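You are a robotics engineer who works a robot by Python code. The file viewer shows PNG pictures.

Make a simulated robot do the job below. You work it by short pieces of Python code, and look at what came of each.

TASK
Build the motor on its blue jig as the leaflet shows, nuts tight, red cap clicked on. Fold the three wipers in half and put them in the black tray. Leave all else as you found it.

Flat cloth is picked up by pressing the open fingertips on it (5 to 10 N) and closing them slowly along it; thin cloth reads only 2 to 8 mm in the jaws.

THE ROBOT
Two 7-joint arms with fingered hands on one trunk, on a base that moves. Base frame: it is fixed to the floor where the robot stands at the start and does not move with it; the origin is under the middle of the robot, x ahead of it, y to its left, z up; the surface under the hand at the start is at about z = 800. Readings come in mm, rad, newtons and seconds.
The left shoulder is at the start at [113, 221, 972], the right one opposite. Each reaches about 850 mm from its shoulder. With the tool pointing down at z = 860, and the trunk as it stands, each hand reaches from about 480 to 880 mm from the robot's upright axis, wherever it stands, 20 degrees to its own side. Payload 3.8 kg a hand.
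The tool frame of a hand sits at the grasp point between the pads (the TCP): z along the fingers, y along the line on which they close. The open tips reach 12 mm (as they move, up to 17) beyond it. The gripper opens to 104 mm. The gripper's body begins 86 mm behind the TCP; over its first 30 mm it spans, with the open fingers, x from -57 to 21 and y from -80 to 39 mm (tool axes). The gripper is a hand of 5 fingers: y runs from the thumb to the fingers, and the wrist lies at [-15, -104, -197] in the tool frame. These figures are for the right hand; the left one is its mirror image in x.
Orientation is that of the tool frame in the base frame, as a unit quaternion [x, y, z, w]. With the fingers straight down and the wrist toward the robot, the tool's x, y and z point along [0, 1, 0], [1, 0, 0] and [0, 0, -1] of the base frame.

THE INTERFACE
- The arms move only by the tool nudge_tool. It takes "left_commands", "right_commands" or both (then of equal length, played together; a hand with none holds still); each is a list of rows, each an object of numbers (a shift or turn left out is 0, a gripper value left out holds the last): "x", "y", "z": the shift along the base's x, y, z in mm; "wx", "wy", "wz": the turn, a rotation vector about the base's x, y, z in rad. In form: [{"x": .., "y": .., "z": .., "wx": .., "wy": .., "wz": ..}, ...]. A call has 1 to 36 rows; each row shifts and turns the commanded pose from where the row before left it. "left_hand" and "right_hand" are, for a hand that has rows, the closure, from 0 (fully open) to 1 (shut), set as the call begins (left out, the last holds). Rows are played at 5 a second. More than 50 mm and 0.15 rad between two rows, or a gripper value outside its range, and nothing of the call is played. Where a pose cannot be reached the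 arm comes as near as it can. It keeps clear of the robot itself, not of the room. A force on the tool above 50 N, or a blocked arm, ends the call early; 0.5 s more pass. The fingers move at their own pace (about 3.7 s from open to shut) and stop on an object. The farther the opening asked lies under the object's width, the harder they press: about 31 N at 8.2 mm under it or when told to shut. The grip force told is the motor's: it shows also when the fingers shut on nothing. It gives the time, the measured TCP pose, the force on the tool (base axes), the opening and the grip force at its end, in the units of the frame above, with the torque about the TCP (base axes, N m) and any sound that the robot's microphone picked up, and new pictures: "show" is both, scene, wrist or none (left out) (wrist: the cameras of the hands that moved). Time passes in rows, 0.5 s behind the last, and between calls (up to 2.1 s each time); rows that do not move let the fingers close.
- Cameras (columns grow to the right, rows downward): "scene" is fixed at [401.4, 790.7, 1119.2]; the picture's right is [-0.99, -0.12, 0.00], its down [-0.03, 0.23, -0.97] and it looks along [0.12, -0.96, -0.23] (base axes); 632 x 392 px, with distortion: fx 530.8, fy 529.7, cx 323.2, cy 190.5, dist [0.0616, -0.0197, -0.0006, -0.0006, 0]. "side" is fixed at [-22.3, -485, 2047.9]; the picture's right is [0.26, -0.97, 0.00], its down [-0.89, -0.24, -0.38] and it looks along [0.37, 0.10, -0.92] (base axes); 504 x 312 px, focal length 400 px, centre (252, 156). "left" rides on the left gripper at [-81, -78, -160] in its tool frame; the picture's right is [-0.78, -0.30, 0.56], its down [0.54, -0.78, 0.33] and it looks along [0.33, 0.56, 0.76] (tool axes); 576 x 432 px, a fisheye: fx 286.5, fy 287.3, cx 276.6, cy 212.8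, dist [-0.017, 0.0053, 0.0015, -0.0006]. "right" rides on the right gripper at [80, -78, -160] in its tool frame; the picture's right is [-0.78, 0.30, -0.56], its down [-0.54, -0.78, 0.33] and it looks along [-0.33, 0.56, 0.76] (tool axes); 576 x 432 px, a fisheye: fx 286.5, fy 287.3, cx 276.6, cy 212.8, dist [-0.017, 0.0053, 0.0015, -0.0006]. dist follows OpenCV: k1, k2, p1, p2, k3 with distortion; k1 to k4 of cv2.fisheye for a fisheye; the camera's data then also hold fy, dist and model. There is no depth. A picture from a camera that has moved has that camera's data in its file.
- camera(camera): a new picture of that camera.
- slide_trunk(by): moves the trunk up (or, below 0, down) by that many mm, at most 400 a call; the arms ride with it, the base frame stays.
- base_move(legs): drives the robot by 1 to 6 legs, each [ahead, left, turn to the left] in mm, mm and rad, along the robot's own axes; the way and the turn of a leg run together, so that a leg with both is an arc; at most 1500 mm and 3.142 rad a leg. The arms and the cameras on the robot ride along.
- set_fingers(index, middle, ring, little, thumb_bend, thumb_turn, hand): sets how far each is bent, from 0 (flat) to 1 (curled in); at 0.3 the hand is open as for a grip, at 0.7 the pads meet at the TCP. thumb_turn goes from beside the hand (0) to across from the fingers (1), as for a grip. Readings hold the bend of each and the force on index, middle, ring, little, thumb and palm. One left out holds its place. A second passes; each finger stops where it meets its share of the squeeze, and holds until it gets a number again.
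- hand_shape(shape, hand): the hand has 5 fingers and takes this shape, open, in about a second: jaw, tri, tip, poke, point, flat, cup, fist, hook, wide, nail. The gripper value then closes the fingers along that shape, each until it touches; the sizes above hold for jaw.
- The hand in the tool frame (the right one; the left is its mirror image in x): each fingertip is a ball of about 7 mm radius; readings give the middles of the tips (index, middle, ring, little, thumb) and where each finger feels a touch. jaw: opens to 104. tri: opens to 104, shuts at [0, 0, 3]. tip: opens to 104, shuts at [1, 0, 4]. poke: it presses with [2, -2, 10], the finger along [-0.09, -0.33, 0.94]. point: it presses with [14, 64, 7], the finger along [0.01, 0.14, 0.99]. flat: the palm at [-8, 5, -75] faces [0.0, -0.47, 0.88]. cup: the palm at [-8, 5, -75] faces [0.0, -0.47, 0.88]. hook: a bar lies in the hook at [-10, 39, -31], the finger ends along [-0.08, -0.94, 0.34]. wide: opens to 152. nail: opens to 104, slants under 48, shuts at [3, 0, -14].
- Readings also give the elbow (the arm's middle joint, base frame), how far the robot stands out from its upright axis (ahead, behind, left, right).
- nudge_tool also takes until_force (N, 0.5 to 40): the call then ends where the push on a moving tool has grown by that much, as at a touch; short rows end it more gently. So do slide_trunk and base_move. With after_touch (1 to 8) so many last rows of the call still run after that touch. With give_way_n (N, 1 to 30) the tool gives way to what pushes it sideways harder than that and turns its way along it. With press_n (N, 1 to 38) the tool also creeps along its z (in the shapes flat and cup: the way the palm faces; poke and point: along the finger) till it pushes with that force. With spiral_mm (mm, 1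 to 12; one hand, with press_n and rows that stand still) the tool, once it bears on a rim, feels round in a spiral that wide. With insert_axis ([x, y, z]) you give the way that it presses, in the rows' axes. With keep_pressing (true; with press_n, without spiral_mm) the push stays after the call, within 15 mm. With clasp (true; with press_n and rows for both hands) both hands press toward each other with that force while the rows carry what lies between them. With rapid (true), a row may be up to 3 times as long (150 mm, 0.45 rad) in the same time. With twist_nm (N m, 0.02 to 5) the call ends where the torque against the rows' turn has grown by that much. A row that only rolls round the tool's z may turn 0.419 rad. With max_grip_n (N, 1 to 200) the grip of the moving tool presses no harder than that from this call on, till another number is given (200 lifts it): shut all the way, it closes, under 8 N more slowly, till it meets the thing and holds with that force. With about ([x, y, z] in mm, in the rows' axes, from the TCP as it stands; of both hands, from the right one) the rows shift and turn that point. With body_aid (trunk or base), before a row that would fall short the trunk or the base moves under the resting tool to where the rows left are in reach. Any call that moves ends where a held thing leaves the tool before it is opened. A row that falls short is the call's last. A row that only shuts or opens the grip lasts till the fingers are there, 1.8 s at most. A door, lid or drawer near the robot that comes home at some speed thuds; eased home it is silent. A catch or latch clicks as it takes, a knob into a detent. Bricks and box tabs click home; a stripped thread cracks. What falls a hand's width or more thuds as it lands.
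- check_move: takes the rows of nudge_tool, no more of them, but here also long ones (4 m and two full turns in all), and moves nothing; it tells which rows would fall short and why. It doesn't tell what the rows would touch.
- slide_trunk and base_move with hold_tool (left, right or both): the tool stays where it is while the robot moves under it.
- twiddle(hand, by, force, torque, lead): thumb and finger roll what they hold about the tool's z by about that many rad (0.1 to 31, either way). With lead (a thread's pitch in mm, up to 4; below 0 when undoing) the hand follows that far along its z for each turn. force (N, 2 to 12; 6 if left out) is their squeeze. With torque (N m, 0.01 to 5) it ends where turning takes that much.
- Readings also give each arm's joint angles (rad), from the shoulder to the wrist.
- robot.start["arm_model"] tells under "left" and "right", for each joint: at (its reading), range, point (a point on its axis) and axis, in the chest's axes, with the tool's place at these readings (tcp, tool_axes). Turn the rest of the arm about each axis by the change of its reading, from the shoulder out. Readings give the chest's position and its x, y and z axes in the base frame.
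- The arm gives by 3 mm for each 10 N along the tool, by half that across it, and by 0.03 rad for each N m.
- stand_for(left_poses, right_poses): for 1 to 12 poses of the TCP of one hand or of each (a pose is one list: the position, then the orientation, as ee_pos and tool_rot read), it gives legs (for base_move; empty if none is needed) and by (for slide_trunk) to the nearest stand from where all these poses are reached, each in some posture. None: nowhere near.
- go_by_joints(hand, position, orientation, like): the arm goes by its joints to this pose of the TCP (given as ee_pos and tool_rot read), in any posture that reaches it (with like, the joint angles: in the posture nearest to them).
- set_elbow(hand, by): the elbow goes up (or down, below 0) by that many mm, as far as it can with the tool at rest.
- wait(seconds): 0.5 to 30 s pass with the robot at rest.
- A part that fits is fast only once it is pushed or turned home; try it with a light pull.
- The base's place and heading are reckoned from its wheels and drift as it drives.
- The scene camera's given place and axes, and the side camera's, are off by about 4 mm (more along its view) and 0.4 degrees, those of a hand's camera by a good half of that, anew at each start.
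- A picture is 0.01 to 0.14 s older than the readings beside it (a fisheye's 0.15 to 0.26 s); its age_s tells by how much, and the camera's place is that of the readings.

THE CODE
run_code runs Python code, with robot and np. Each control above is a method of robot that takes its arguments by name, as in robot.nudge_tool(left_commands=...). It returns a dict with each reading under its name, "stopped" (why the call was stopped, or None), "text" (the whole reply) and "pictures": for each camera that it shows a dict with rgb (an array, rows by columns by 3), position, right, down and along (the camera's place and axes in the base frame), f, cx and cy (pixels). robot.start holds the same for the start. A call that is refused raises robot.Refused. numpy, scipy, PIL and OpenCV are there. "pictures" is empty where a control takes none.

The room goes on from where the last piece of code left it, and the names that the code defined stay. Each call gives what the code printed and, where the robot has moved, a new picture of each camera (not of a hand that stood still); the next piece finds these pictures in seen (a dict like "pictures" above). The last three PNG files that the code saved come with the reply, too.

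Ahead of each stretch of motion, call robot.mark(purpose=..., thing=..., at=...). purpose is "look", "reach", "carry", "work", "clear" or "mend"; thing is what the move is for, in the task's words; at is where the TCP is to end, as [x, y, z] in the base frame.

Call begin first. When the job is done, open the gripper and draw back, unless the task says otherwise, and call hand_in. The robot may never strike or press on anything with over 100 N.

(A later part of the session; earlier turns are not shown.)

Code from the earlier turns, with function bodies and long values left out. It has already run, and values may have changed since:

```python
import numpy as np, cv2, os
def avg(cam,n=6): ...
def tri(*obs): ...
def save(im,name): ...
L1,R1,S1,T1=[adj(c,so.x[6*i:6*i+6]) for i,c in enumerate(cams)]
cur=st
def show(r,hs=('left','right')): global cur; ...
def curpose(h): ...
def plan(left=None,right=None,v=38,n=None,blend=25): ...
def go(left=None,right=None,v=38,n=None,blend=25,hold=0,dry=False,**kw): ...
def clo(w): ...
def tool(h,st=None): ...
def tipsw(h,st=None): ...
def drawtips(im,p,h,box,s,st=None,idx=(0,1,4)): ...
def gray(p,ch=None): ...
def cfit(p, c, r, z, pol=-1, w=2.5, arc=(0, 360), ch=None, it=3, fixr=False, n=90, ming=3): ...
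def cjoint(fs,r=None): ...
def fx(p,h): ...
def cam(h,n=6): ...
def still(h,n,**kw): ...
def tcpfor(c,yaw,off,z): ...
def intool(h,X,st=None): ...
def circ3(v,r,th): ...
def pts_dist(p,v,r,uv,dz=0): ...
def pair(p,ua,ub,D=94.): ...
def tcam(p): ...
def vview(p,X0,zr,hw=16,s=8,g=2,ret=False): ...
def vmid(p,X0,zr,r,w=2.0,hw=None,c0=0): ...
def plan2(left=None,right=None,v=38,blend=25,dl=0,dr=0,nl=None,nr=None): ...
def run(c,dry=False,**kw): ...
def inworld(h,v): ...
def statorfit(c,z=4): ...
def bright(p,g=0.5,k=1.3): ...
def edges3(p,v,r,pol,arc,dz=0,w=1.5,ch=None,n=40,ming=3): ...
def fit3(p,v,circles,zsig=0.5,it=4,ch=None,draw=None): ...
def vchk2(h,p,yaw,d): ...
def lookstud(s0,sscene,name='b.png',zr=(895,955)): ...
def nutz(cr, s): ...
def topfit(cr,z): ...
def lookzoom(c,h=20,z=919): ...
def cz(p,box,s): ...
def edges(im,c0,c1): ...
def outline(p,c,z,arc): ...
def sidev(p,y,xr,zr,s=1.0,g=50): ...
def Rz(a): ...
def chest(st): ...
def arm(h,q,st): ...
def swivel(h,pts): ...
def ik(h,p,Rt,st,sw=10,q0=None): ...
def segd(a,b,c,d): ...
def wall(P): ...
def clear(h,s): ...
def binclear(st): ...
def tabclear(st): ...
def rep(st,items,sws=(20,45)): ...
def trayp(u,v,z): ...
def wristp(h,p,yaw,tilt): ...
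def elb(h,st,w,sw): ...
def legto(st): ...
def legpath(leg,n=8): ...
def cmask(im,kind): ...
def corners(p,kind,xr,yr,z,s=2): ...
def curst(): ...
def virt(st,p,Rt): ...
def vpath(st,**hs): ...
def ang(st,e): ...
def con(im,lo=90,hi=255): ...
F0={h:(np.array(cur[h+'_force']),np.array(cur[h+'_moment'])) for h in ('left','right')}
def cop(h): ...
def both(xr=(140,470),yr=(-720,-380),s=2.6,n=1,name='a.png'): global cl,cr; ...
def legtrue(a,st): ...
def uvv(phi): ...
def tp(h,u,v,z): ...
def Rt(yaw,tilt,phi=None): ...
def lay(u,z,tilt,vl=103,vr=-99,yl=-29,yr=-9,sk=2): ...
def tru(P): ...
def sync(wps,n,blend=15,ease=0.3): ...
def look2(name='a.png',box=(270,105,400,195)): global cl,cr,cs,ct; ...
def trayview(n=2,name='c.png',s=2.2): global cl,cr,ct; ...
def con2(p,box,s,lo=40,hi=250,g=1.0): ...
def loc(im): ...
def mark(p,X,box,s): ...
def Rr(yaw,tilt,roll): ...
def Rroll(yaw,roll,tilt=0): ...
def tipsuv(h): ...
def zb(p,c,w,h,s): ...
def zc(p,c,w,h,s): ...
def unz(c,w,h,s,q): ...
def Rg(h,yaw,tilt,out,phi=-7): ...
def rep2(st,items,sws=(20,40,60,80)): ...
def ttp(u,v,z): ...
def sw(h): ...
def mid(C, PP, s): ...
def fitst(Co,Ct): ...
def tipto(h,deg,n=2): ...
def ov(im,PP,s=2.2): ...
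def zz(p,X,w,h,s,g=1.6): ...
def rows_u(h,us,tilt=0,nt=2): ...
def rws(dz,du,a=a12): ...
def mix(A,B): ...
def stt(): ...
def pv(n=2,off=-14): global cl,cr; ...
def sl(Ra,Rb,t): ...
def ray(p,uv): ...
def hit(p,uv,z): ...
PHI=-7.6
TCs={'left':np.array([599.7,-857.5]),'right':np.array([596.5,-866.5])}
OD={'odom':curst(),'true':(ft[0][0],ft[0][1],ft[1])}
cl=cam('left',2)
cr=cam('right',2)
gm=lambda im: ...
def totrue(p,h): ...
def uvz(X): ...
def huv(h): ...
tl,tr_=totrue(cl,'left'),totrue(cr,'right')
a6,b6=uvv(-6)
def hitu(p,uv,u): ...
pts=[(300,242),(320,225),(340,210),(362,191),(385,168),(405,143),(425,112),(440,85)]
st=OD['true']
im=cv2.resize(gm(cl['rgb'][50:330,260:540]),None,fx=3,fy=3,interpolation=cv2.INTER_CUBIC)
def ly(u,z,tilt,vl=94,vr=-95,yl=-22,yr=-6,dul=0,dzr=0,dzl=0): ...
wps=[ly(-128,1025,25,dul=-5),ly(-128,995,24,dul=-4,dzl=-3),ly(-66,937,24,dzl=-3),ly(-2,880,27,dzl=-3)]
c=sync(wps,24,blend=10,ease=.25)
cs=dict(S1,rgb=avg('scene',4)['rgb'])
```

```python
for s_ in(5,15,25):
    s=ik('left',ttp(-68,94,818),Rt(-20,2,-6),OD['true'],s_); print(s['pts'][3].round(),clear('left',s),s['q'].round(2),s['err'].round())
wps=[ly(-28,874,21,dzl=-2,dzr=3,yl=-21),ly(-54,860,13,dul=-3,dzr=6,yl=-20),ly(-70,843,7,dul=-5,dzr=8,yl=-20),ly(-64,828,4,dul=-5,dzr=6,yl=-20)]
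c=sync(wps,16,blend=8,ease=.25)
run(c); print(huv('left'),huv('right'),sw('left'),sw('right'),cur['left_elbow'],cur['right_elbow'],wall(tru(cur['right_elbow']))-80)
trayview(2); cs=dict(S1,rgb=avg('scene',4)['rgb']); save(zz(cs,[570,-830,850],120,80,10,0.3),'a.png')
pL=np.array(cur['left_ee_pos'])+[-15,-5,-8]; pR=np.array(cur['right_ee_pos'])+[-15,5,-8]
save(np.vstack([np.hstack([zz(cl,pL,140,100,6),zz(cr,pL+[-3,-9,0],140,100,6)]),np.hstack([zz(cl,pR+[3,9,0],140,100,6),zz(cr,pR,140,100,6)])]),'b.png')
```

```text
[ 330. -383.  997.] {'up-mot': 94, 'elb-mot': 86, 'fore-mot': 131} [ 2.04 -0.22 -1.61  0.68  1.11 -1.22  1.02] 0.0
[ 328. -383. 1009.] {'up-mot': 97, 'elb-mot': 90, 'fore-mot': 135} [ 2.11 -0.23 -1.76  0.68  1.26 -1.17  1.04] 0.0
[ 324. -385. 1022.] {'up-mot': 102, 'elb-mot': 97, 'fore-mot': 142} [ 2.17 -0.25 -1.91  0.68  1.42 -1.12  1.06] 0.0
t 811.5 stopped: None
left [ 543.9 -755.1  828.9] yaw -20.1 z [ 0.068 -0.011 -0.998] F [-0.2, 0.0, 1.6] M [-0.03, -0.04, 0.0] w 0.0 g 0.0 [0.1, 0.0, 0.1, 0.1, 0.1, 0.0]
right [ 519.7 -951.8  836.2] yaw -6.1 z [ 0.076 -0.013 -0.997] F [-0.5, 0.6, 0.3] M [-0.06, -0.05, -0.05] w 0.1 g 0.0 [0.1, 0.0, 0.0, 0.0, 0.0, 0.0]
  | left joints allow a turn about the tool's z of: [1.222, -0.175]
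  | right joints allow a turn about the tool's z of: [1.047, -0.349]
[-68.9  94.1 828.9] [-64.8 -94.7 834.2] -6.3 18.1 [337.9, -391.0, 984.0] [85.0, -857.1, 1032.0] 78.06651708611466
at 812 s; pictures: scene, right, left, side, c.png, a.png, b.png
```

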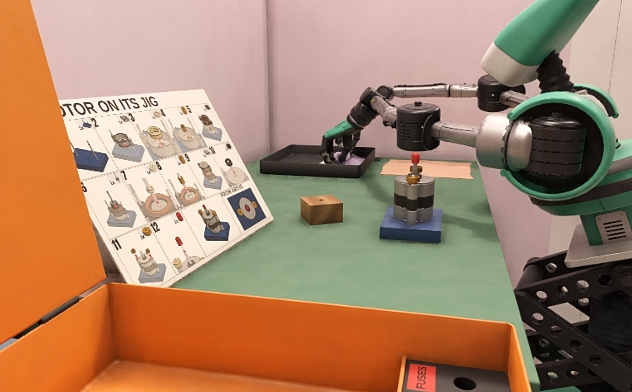

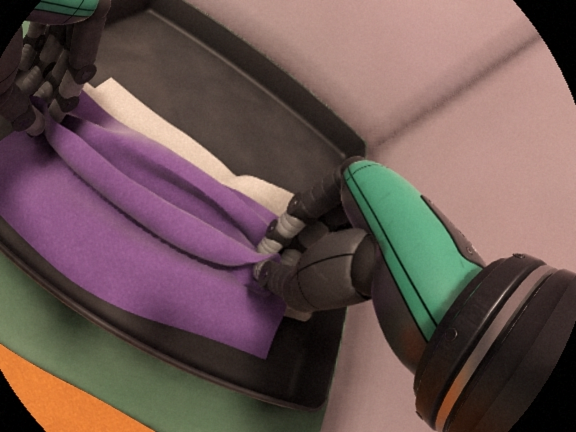

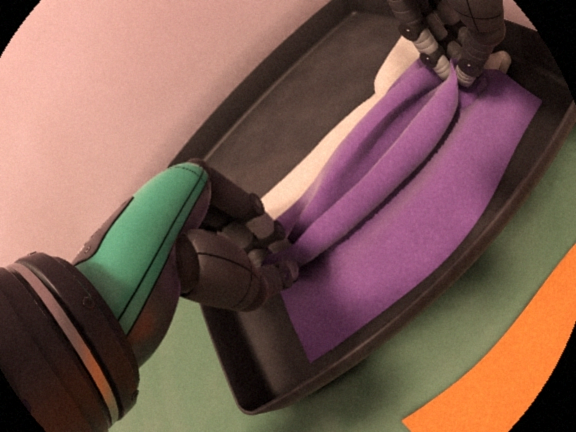

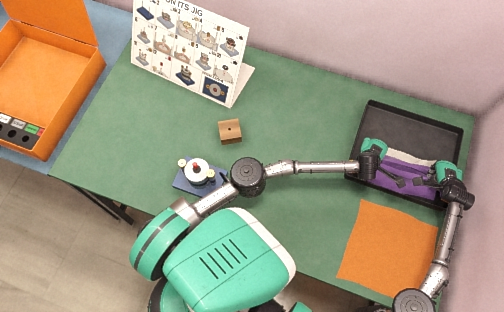

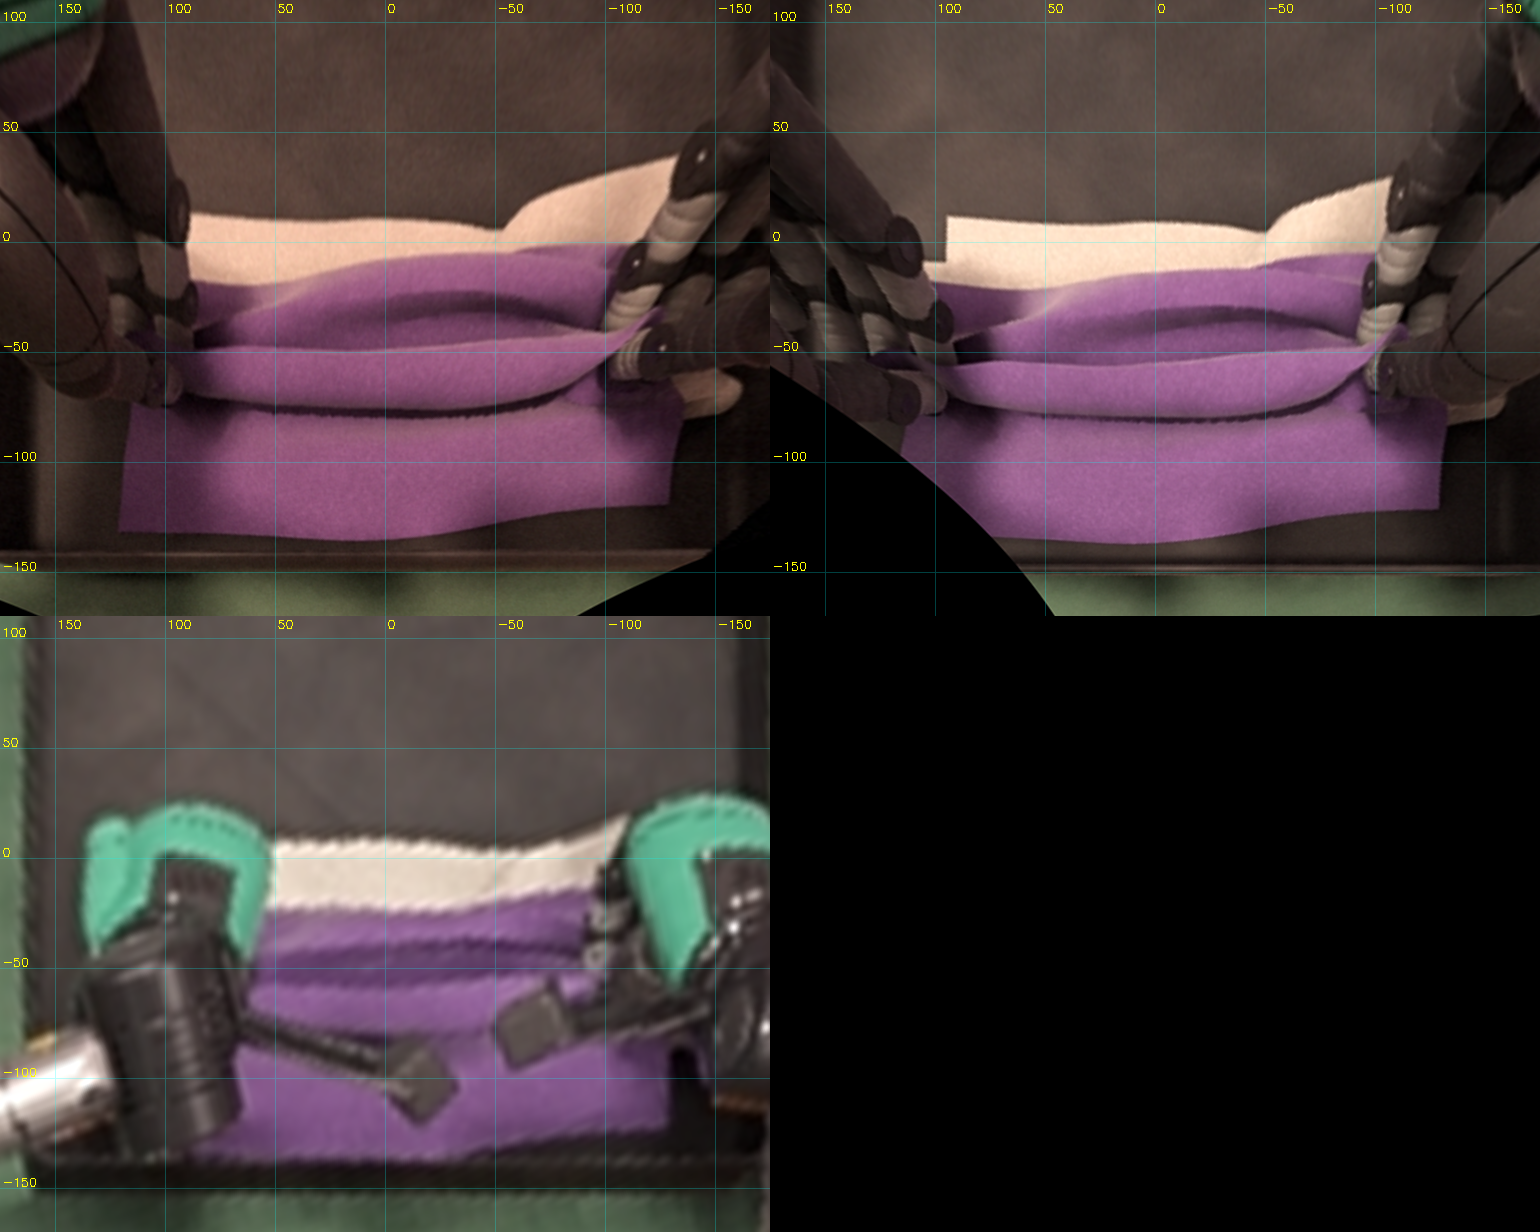

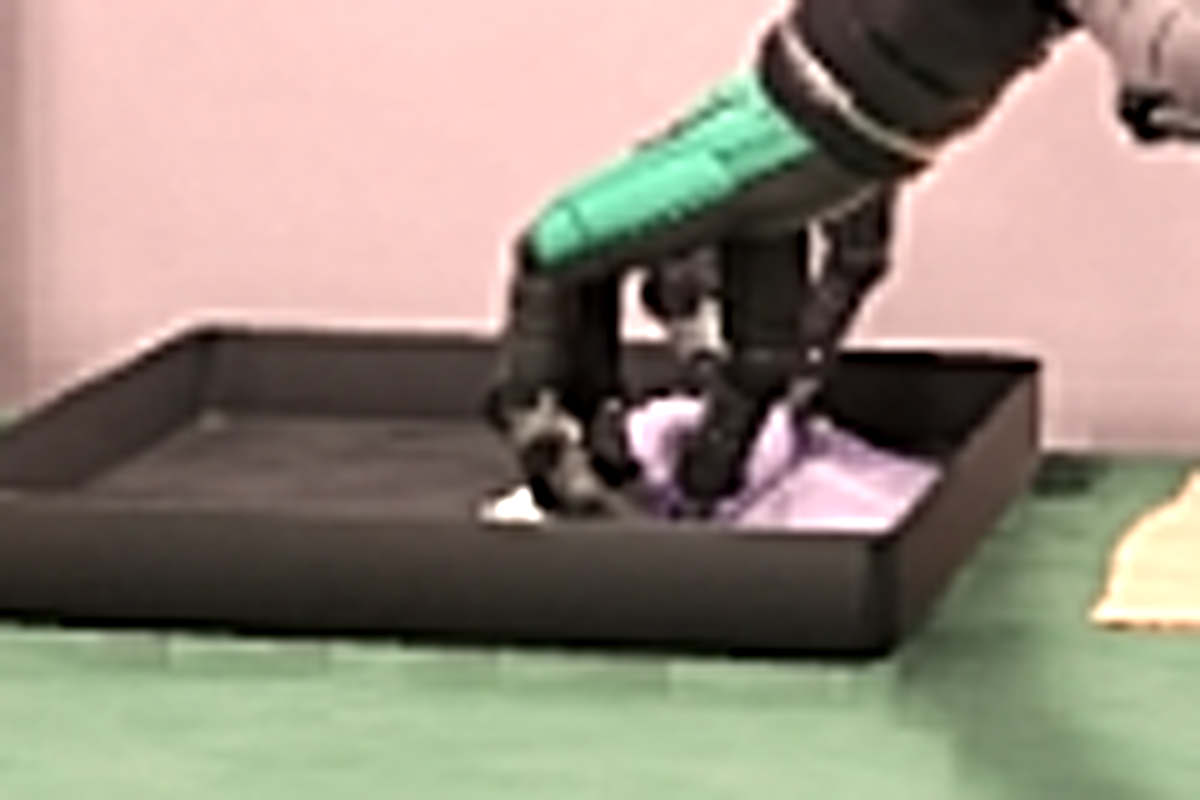

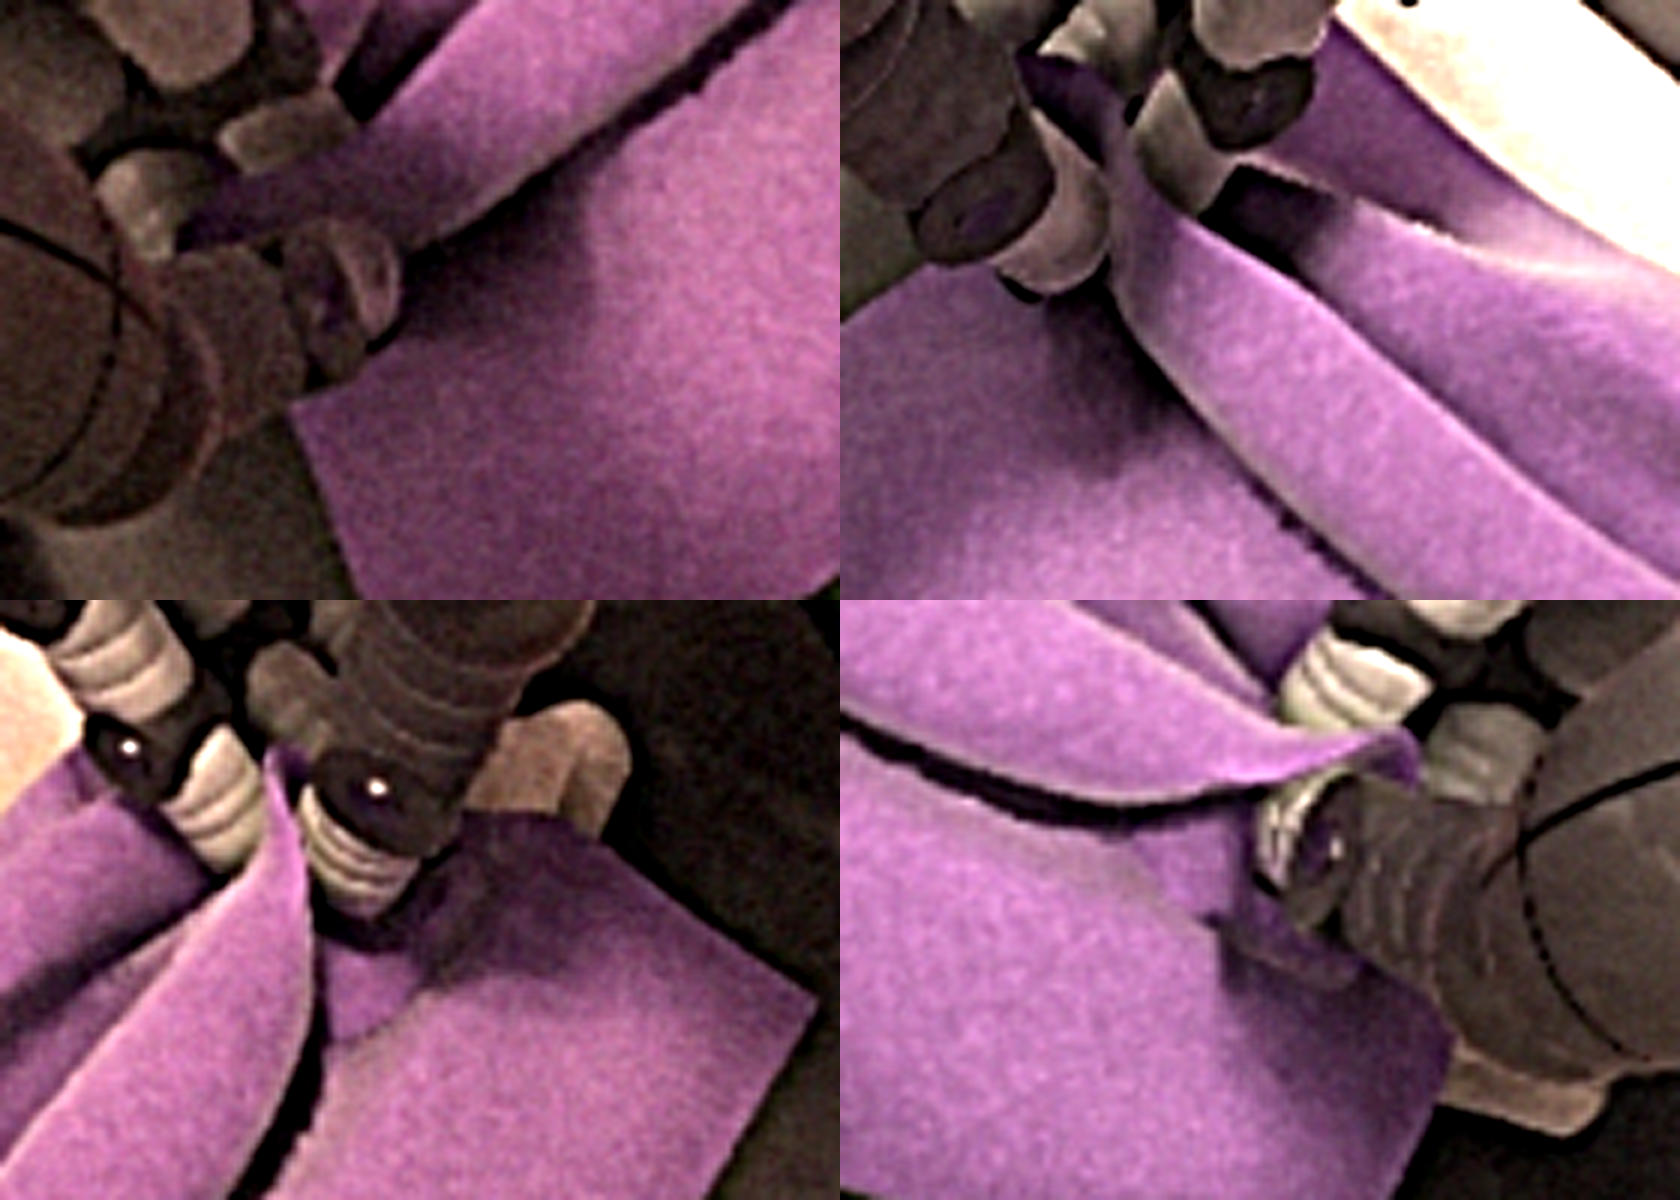

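```python
def ly2(ul,zl,ur,zr,ti,vl=94,vr=-95,yl=-20,yr=-6): return (tp('left',ul,vl,zl),Rt(yl,ti)),(tp('right',ur,vr,zr),Rt(yr,ti))
robot.mark(purpose='mend',thing='purple wiper',at=[557,-857,830])
wps=[ly2(-62,846,-62,842,4),ly2(-66,854,-64,846,3),ly2(-74,851,-66,844,2),ly2(-70,843,-64,840,2),ly2(-54,830,-54,832,1)]
c=sync(wps,16,blend=3,ease=.2)
run(c); print(huv('left'),huv('right'),sw('left'),sw('right'),cur['left_elbow'])
def grips(off=-15,dz=-8):
    pL=np.array(cur['left_ee_pos'])+[off,-5,dz]; pR=np.array(cur['right_ee_pos'])+[off,5,dz]
    save(np.vstack([np.hstack([zz(cl,pL,140,100,6),zz(cr,pL+[-3,-9,0],140,100,6)]),np.hstack([zz(cl,pR+[3,9,0],140,100,6),zz(cr,pR,140,100,6)])]),'b.png')
trayview(3); grips()
```

```text
t 815.1 stopped: None
left [ 558.1 -756.9  829. ] yaw -20.0 z [ 0.022 -0.007 -1.   ] F [-0.2, -0.3, 0.4] M [-0.02, -0.02, 0.0] w 0.0 g 0.1 [0.1, 0.0, 0.1, 0.0, 0.0, 0.0]
right [ 531.1 -953.4  834.2] yaw -6.2 z [ 0.016  0.001 -1.   ] F [-0.7, 0.5, 0.2] M [-0.05, -0.08, -0.04] w 0.1 g 0.1 [0.1, 0.0, 0.0, 0.0, 0.0, 0.0]
  | left joints allow a turn about the tool's z of: [0.873, 0.0]
  | right joints allow a turn about the tool's z of: [0.698, 0.0]
[-54.5  94.2 829. ] [-53.3 -94.8 832.2] -2.3 18.4 [321.0, -409.0, 993.1]
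at 815 s; pictures: scene, right, left, side, c.png, b.png
```

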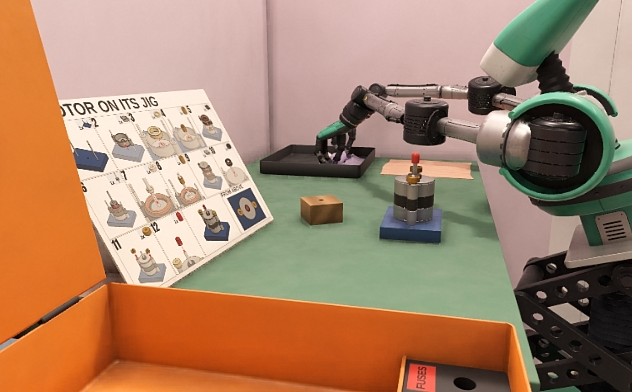

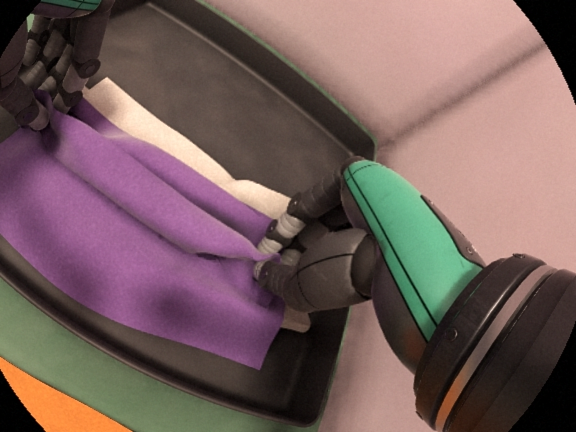

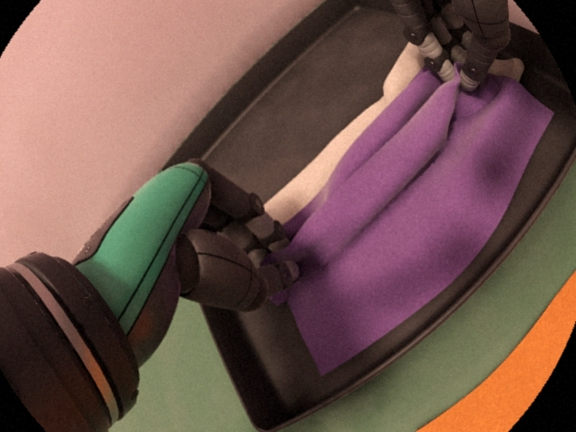

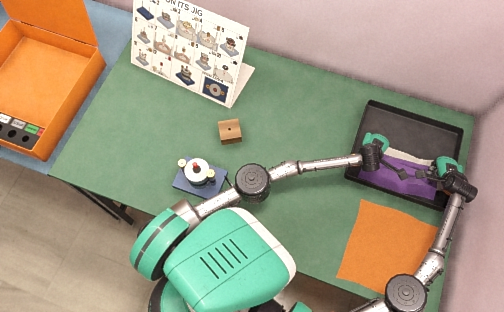

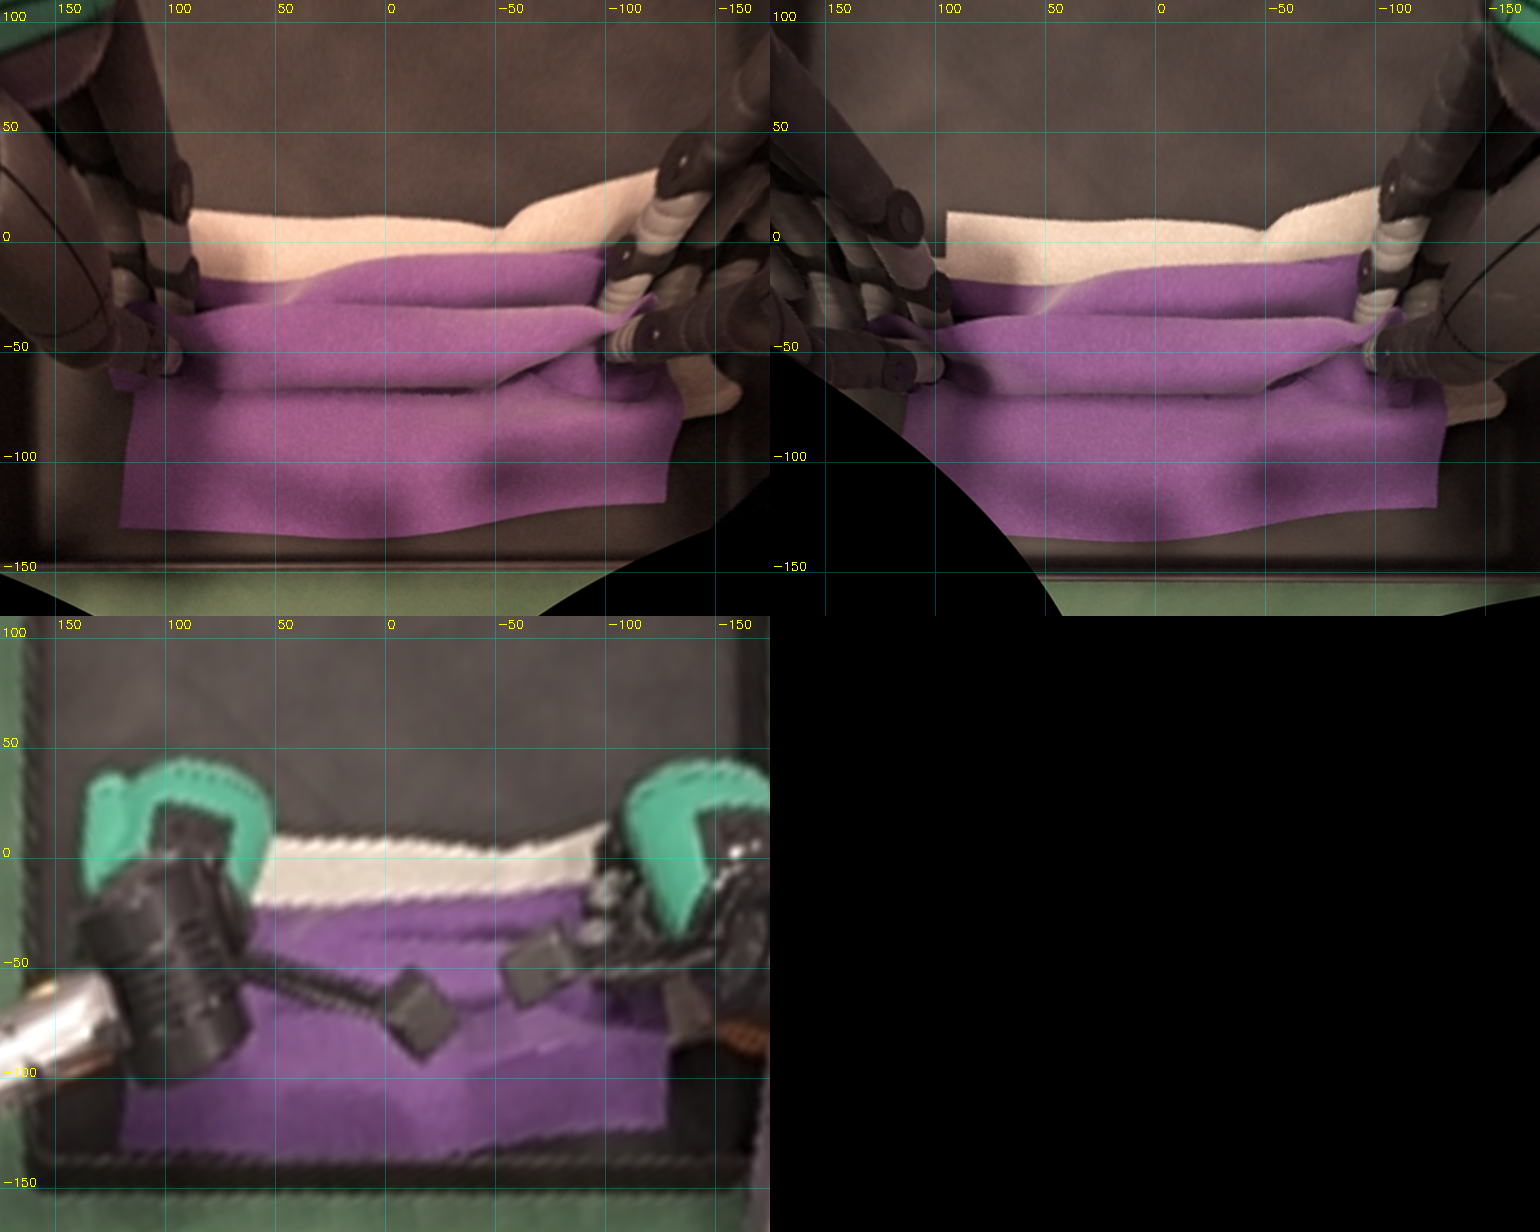

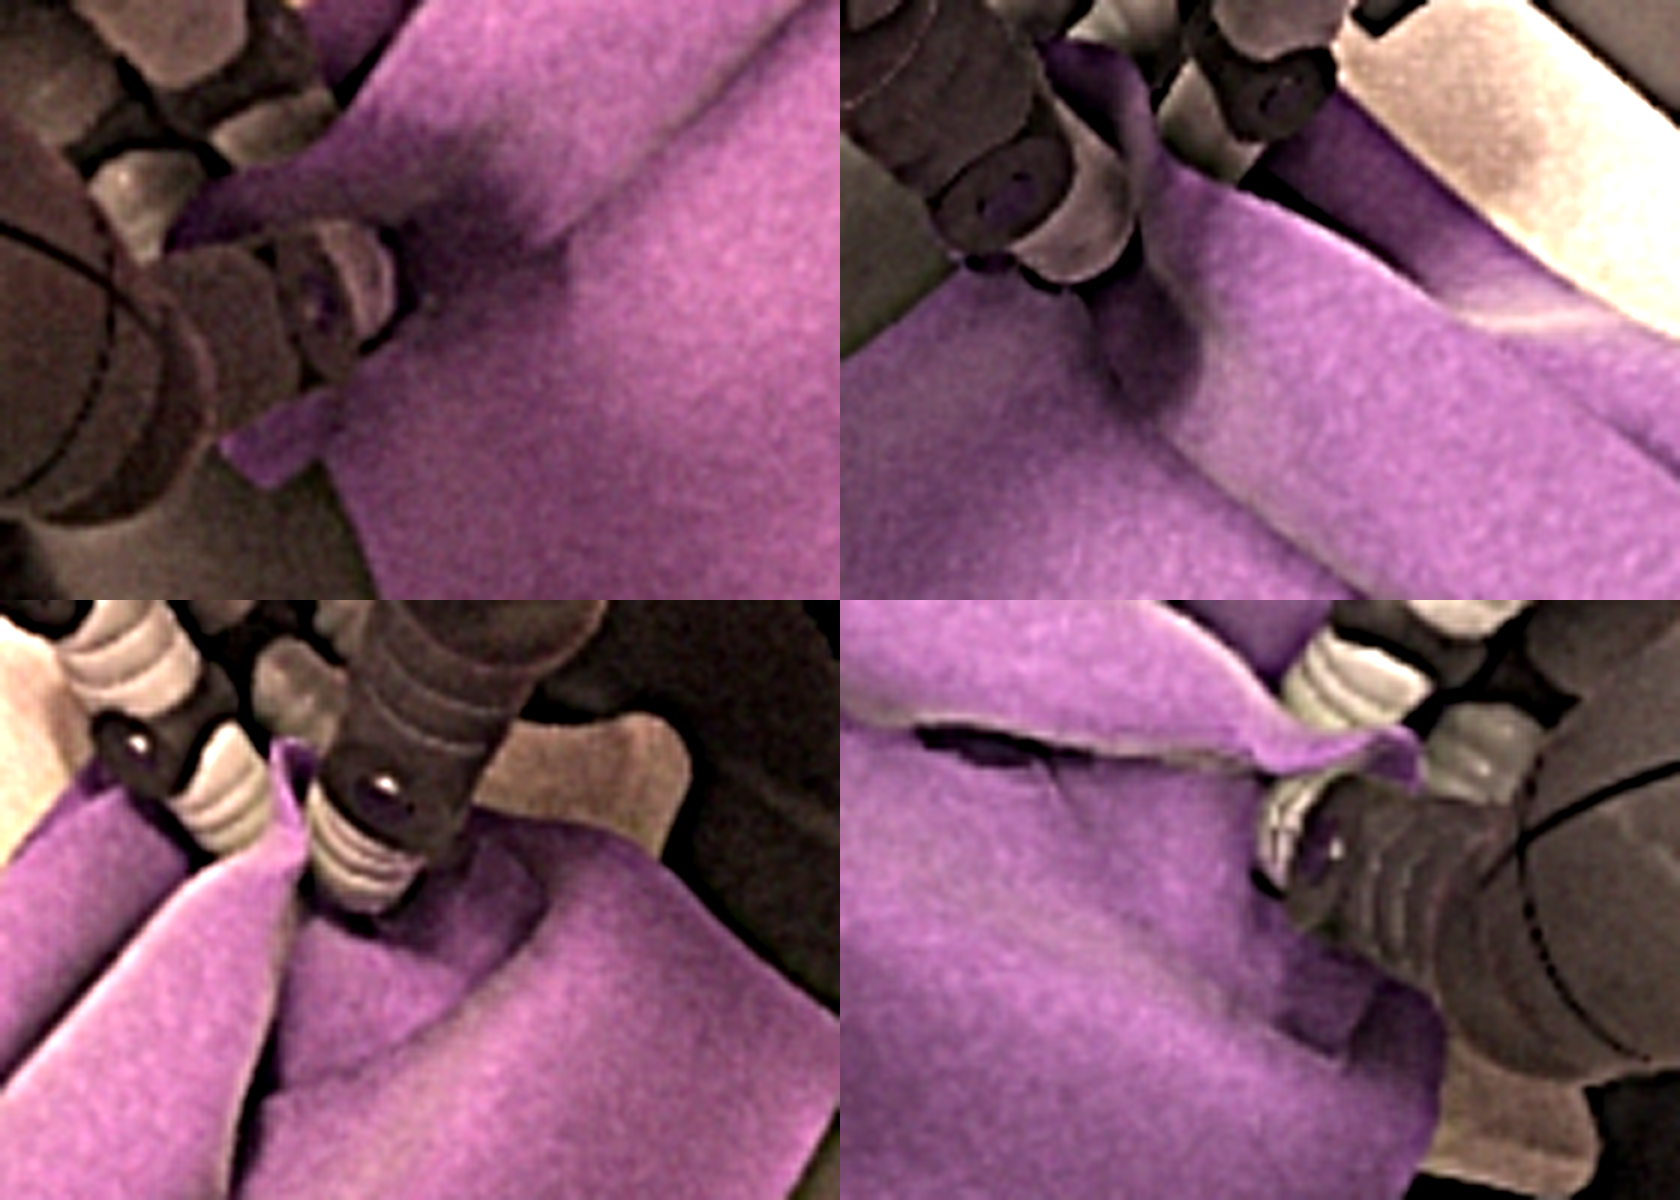

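```python
for h in('left','right'): F0[h]=(np.array([-.2,.1,-.3]) if h=='left' else np.array([-.6,.5,0.]),np.array([-.04,-.04,-.02]) if h=='left' else np.array([-.05,-.08,-.04]))
robot.mark(purpose='work',thing='purple wiper',at=[558,-757,824])
z0={'x':0}
show(robot.nudge_tool(left_commands=[dict(z=-1.5)]+[z0]*4,right_commands=[dict(z=-3),dict(z=-2)]+[z0]*3,press_n=5)); print(cop('left'),cop('right'),huv('left'),huv('right'))
trayview(2); grips()
```

```text
t 816.7 stopped: None
left [ 558.4 -756.5  825. ] yaw -20.0 z [ 0.023 -0.006 -1.   ] F [0.1, 0.5, 3.7] M [-0.05, -0.04, -0.02] w 0.0 g 0.0 [0.0, 0.1, 0.0, 0.0, 0.0, 0.1]
right [ 530.7 -952.4  824.4] yaw -6.2 z [ 0.017 -0.001 -1.   ] F [-0.5, 1.5, 2.6] M [-0.1, -0.03, -0.06] w 0.1 g 0.1 [0.1, 0.0, 0.0, 0.1, 0.0, 0.0]
  | left_mean force: [0.03, 0.33, 3.5]
  | right_mean force: [-0.19, 1.04, 1.85]
  | left joints allow a turn about the tool's z of: [0.873, 0.0]
  | right joints allow a turn about the tool's z of: [0.698, 0.0]
(array([-2.3,  0.9]), array([0.3, 0.4, 4. ])) (array([-21.2, -17.1]), array([0.1, 1. , 2.6])) [-54.3  94.7 825. ] [-53.9 -93.8 822.4]
at 817 s; pictures: scene, right, left, side, c.png, b.png
```

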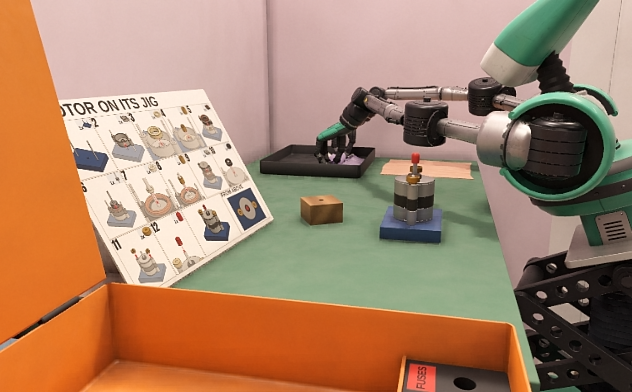

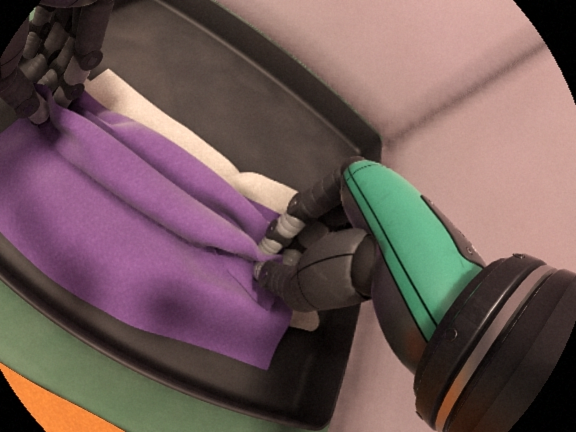

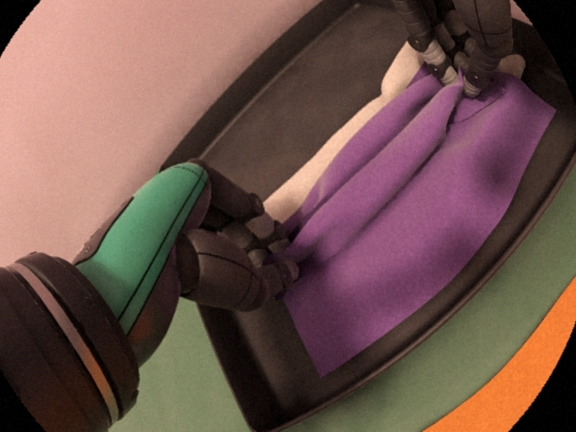

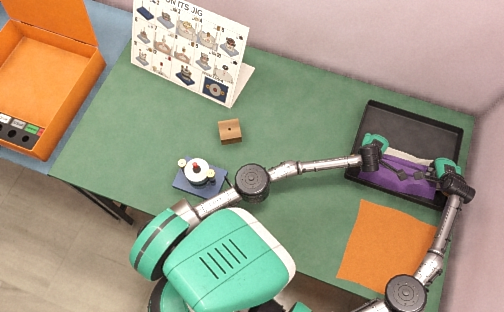

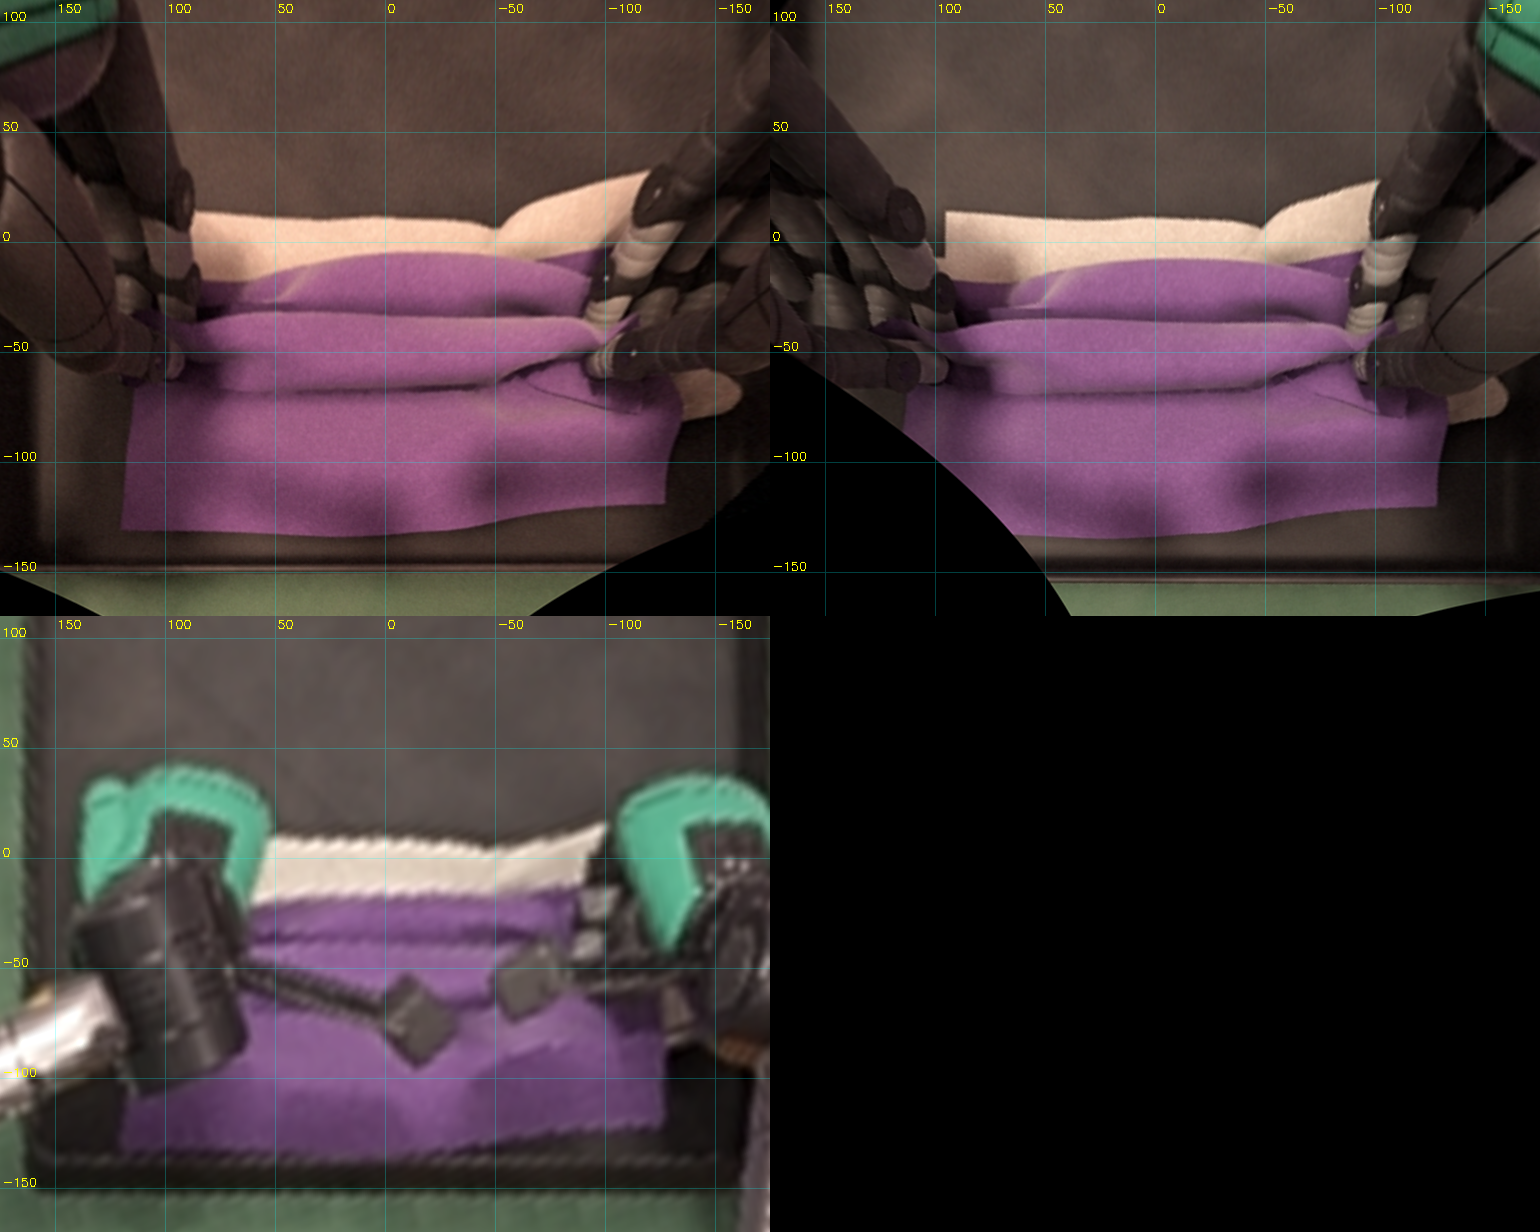

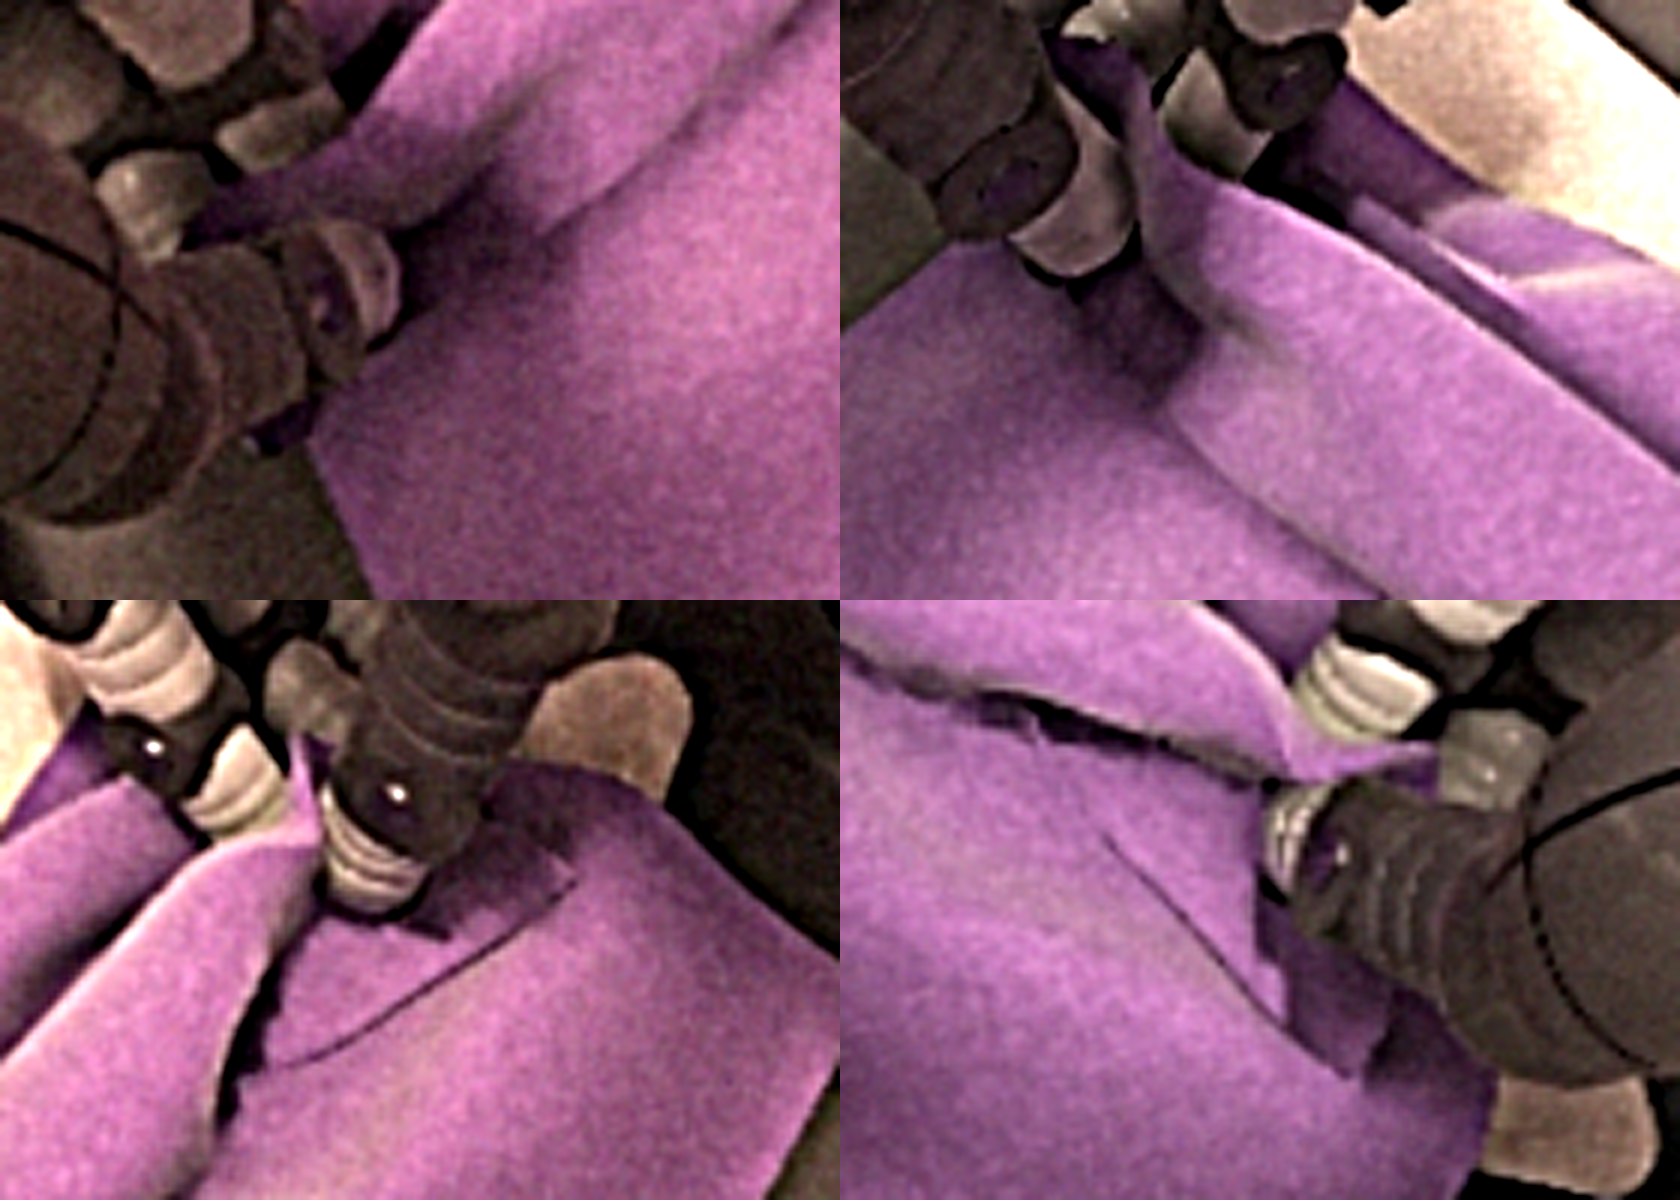

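```python
show(robot.set_fingers(hand='left',thumb_bend=.47,index=.68,middle=.68),['left']); print(cop('left'))
show(robot.set_fingers(hand='right',thumb_bend=.52,index=.68,middle=.68),['right']); print(cop('left'),cop('right'))
show(robot.nudge_tool(left_commands=[z0]*3,right_commands=[z0]*3,press_n=5)); stt()
trayview(2); grips(-25)
```

```text
t 818.0 stopped: None
left [ 557.9 -756.8  823.5] yaw -20.1 z [ 0.022 -0.007 -1.   ] F [-0.2, 0.1, 0.8] M [-0.04, 0.0, -0.03] w 32.9 g 0.0 [0.0, 0.0, 0.0, 0.0, 0.0, 0.0]
  | left_mean force: [-0.08, 0.09, 1.4]
  | right_mean force: [-0.48, 1.18, 1.94]
(array([-12.5, -34.1]), array([0. , 0. , 1.1]))
t 819.8 stopped: None
right [ 530.7 -953.3  824.2] yaw -6.2 z [ 0.017 -0.001 -1.   ] F [0.2, 0.8, 2.2] M [-0.06, -0.06, -0.06] w 25.3 g 0.1 [0.1, 0.0, 0.0, 0.0, 0.0, 0.0]
  | left_mean force: [-0.16, -0.01, 0.66]
  | right_mean force: [-0.08, 0.69, 1.3]
(array([-22.9, -62.6]), array([ 0.3, -0.2,  0.9])) (array([-5.5, -8.5]), array([0.8, 0.3, 2.2]))
t 820.6 stopped: None
left [ 558.  -757.1  821.8] yaw -20.1 z [ 0.025 -0.007 -1.   ] F [0.2, -0.3, 4.6] M [-0.11, -0.07, -0.02] w 34.7 g 0.0 [0.0, 0.1, 0.0, 0.0, 0.0, 0.0]
right [ 530.5 -953.   823.3] yaw -6.2 z [ 0.017 -0.001 -1.   ] F [0.4, 0.8, 3.8] M [-0.06, -0.02, -0.06] w 25.1 g 0.1 [0.0, 0.0, 0.0, 0.0, 0.0, 0.0]
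  | left_mean force: [0.1, -0.3, 2.53]
  | right_mean force: [0.35, 0.81, 3.18]
  | left joints allow a turn about the tool's z of: [0.873, 0.0]
  | right joints allow a turn about the tool's z of: [0.698, -0.175]
left [0.69, 0.68, 0.72, 0.72, 0.49, 1.0] [[-6.4, 8.9, 4.1], [11.3, 9.8, 4.5], [0.6, -40.3, 4.0]] (array([-11.3,  10.7]), array([ 0.4, -0.4,  4.9])) [[564.3, -766.2, 817.9], [571.2, -749.9, 817.6], [520.5, -742.7, 816.8]]
right [0.69, 0.7, 0.72, 0.72, 0.58, 1.0] [[6.1, 9.4, 3.6], [-11.7, 8.6, 3.3], [-0.5, -30.4, 3.1]] (array([ -4.3, -15.4]), array([1. , 0.3, 3.8])) [[540.6, -947.9, 819.9], [537.8, -965.6, 820.1], [500.3, -950.2, 819.7]]
at 821 s; pictures: scene, right, left, side, c.png, b.png
```

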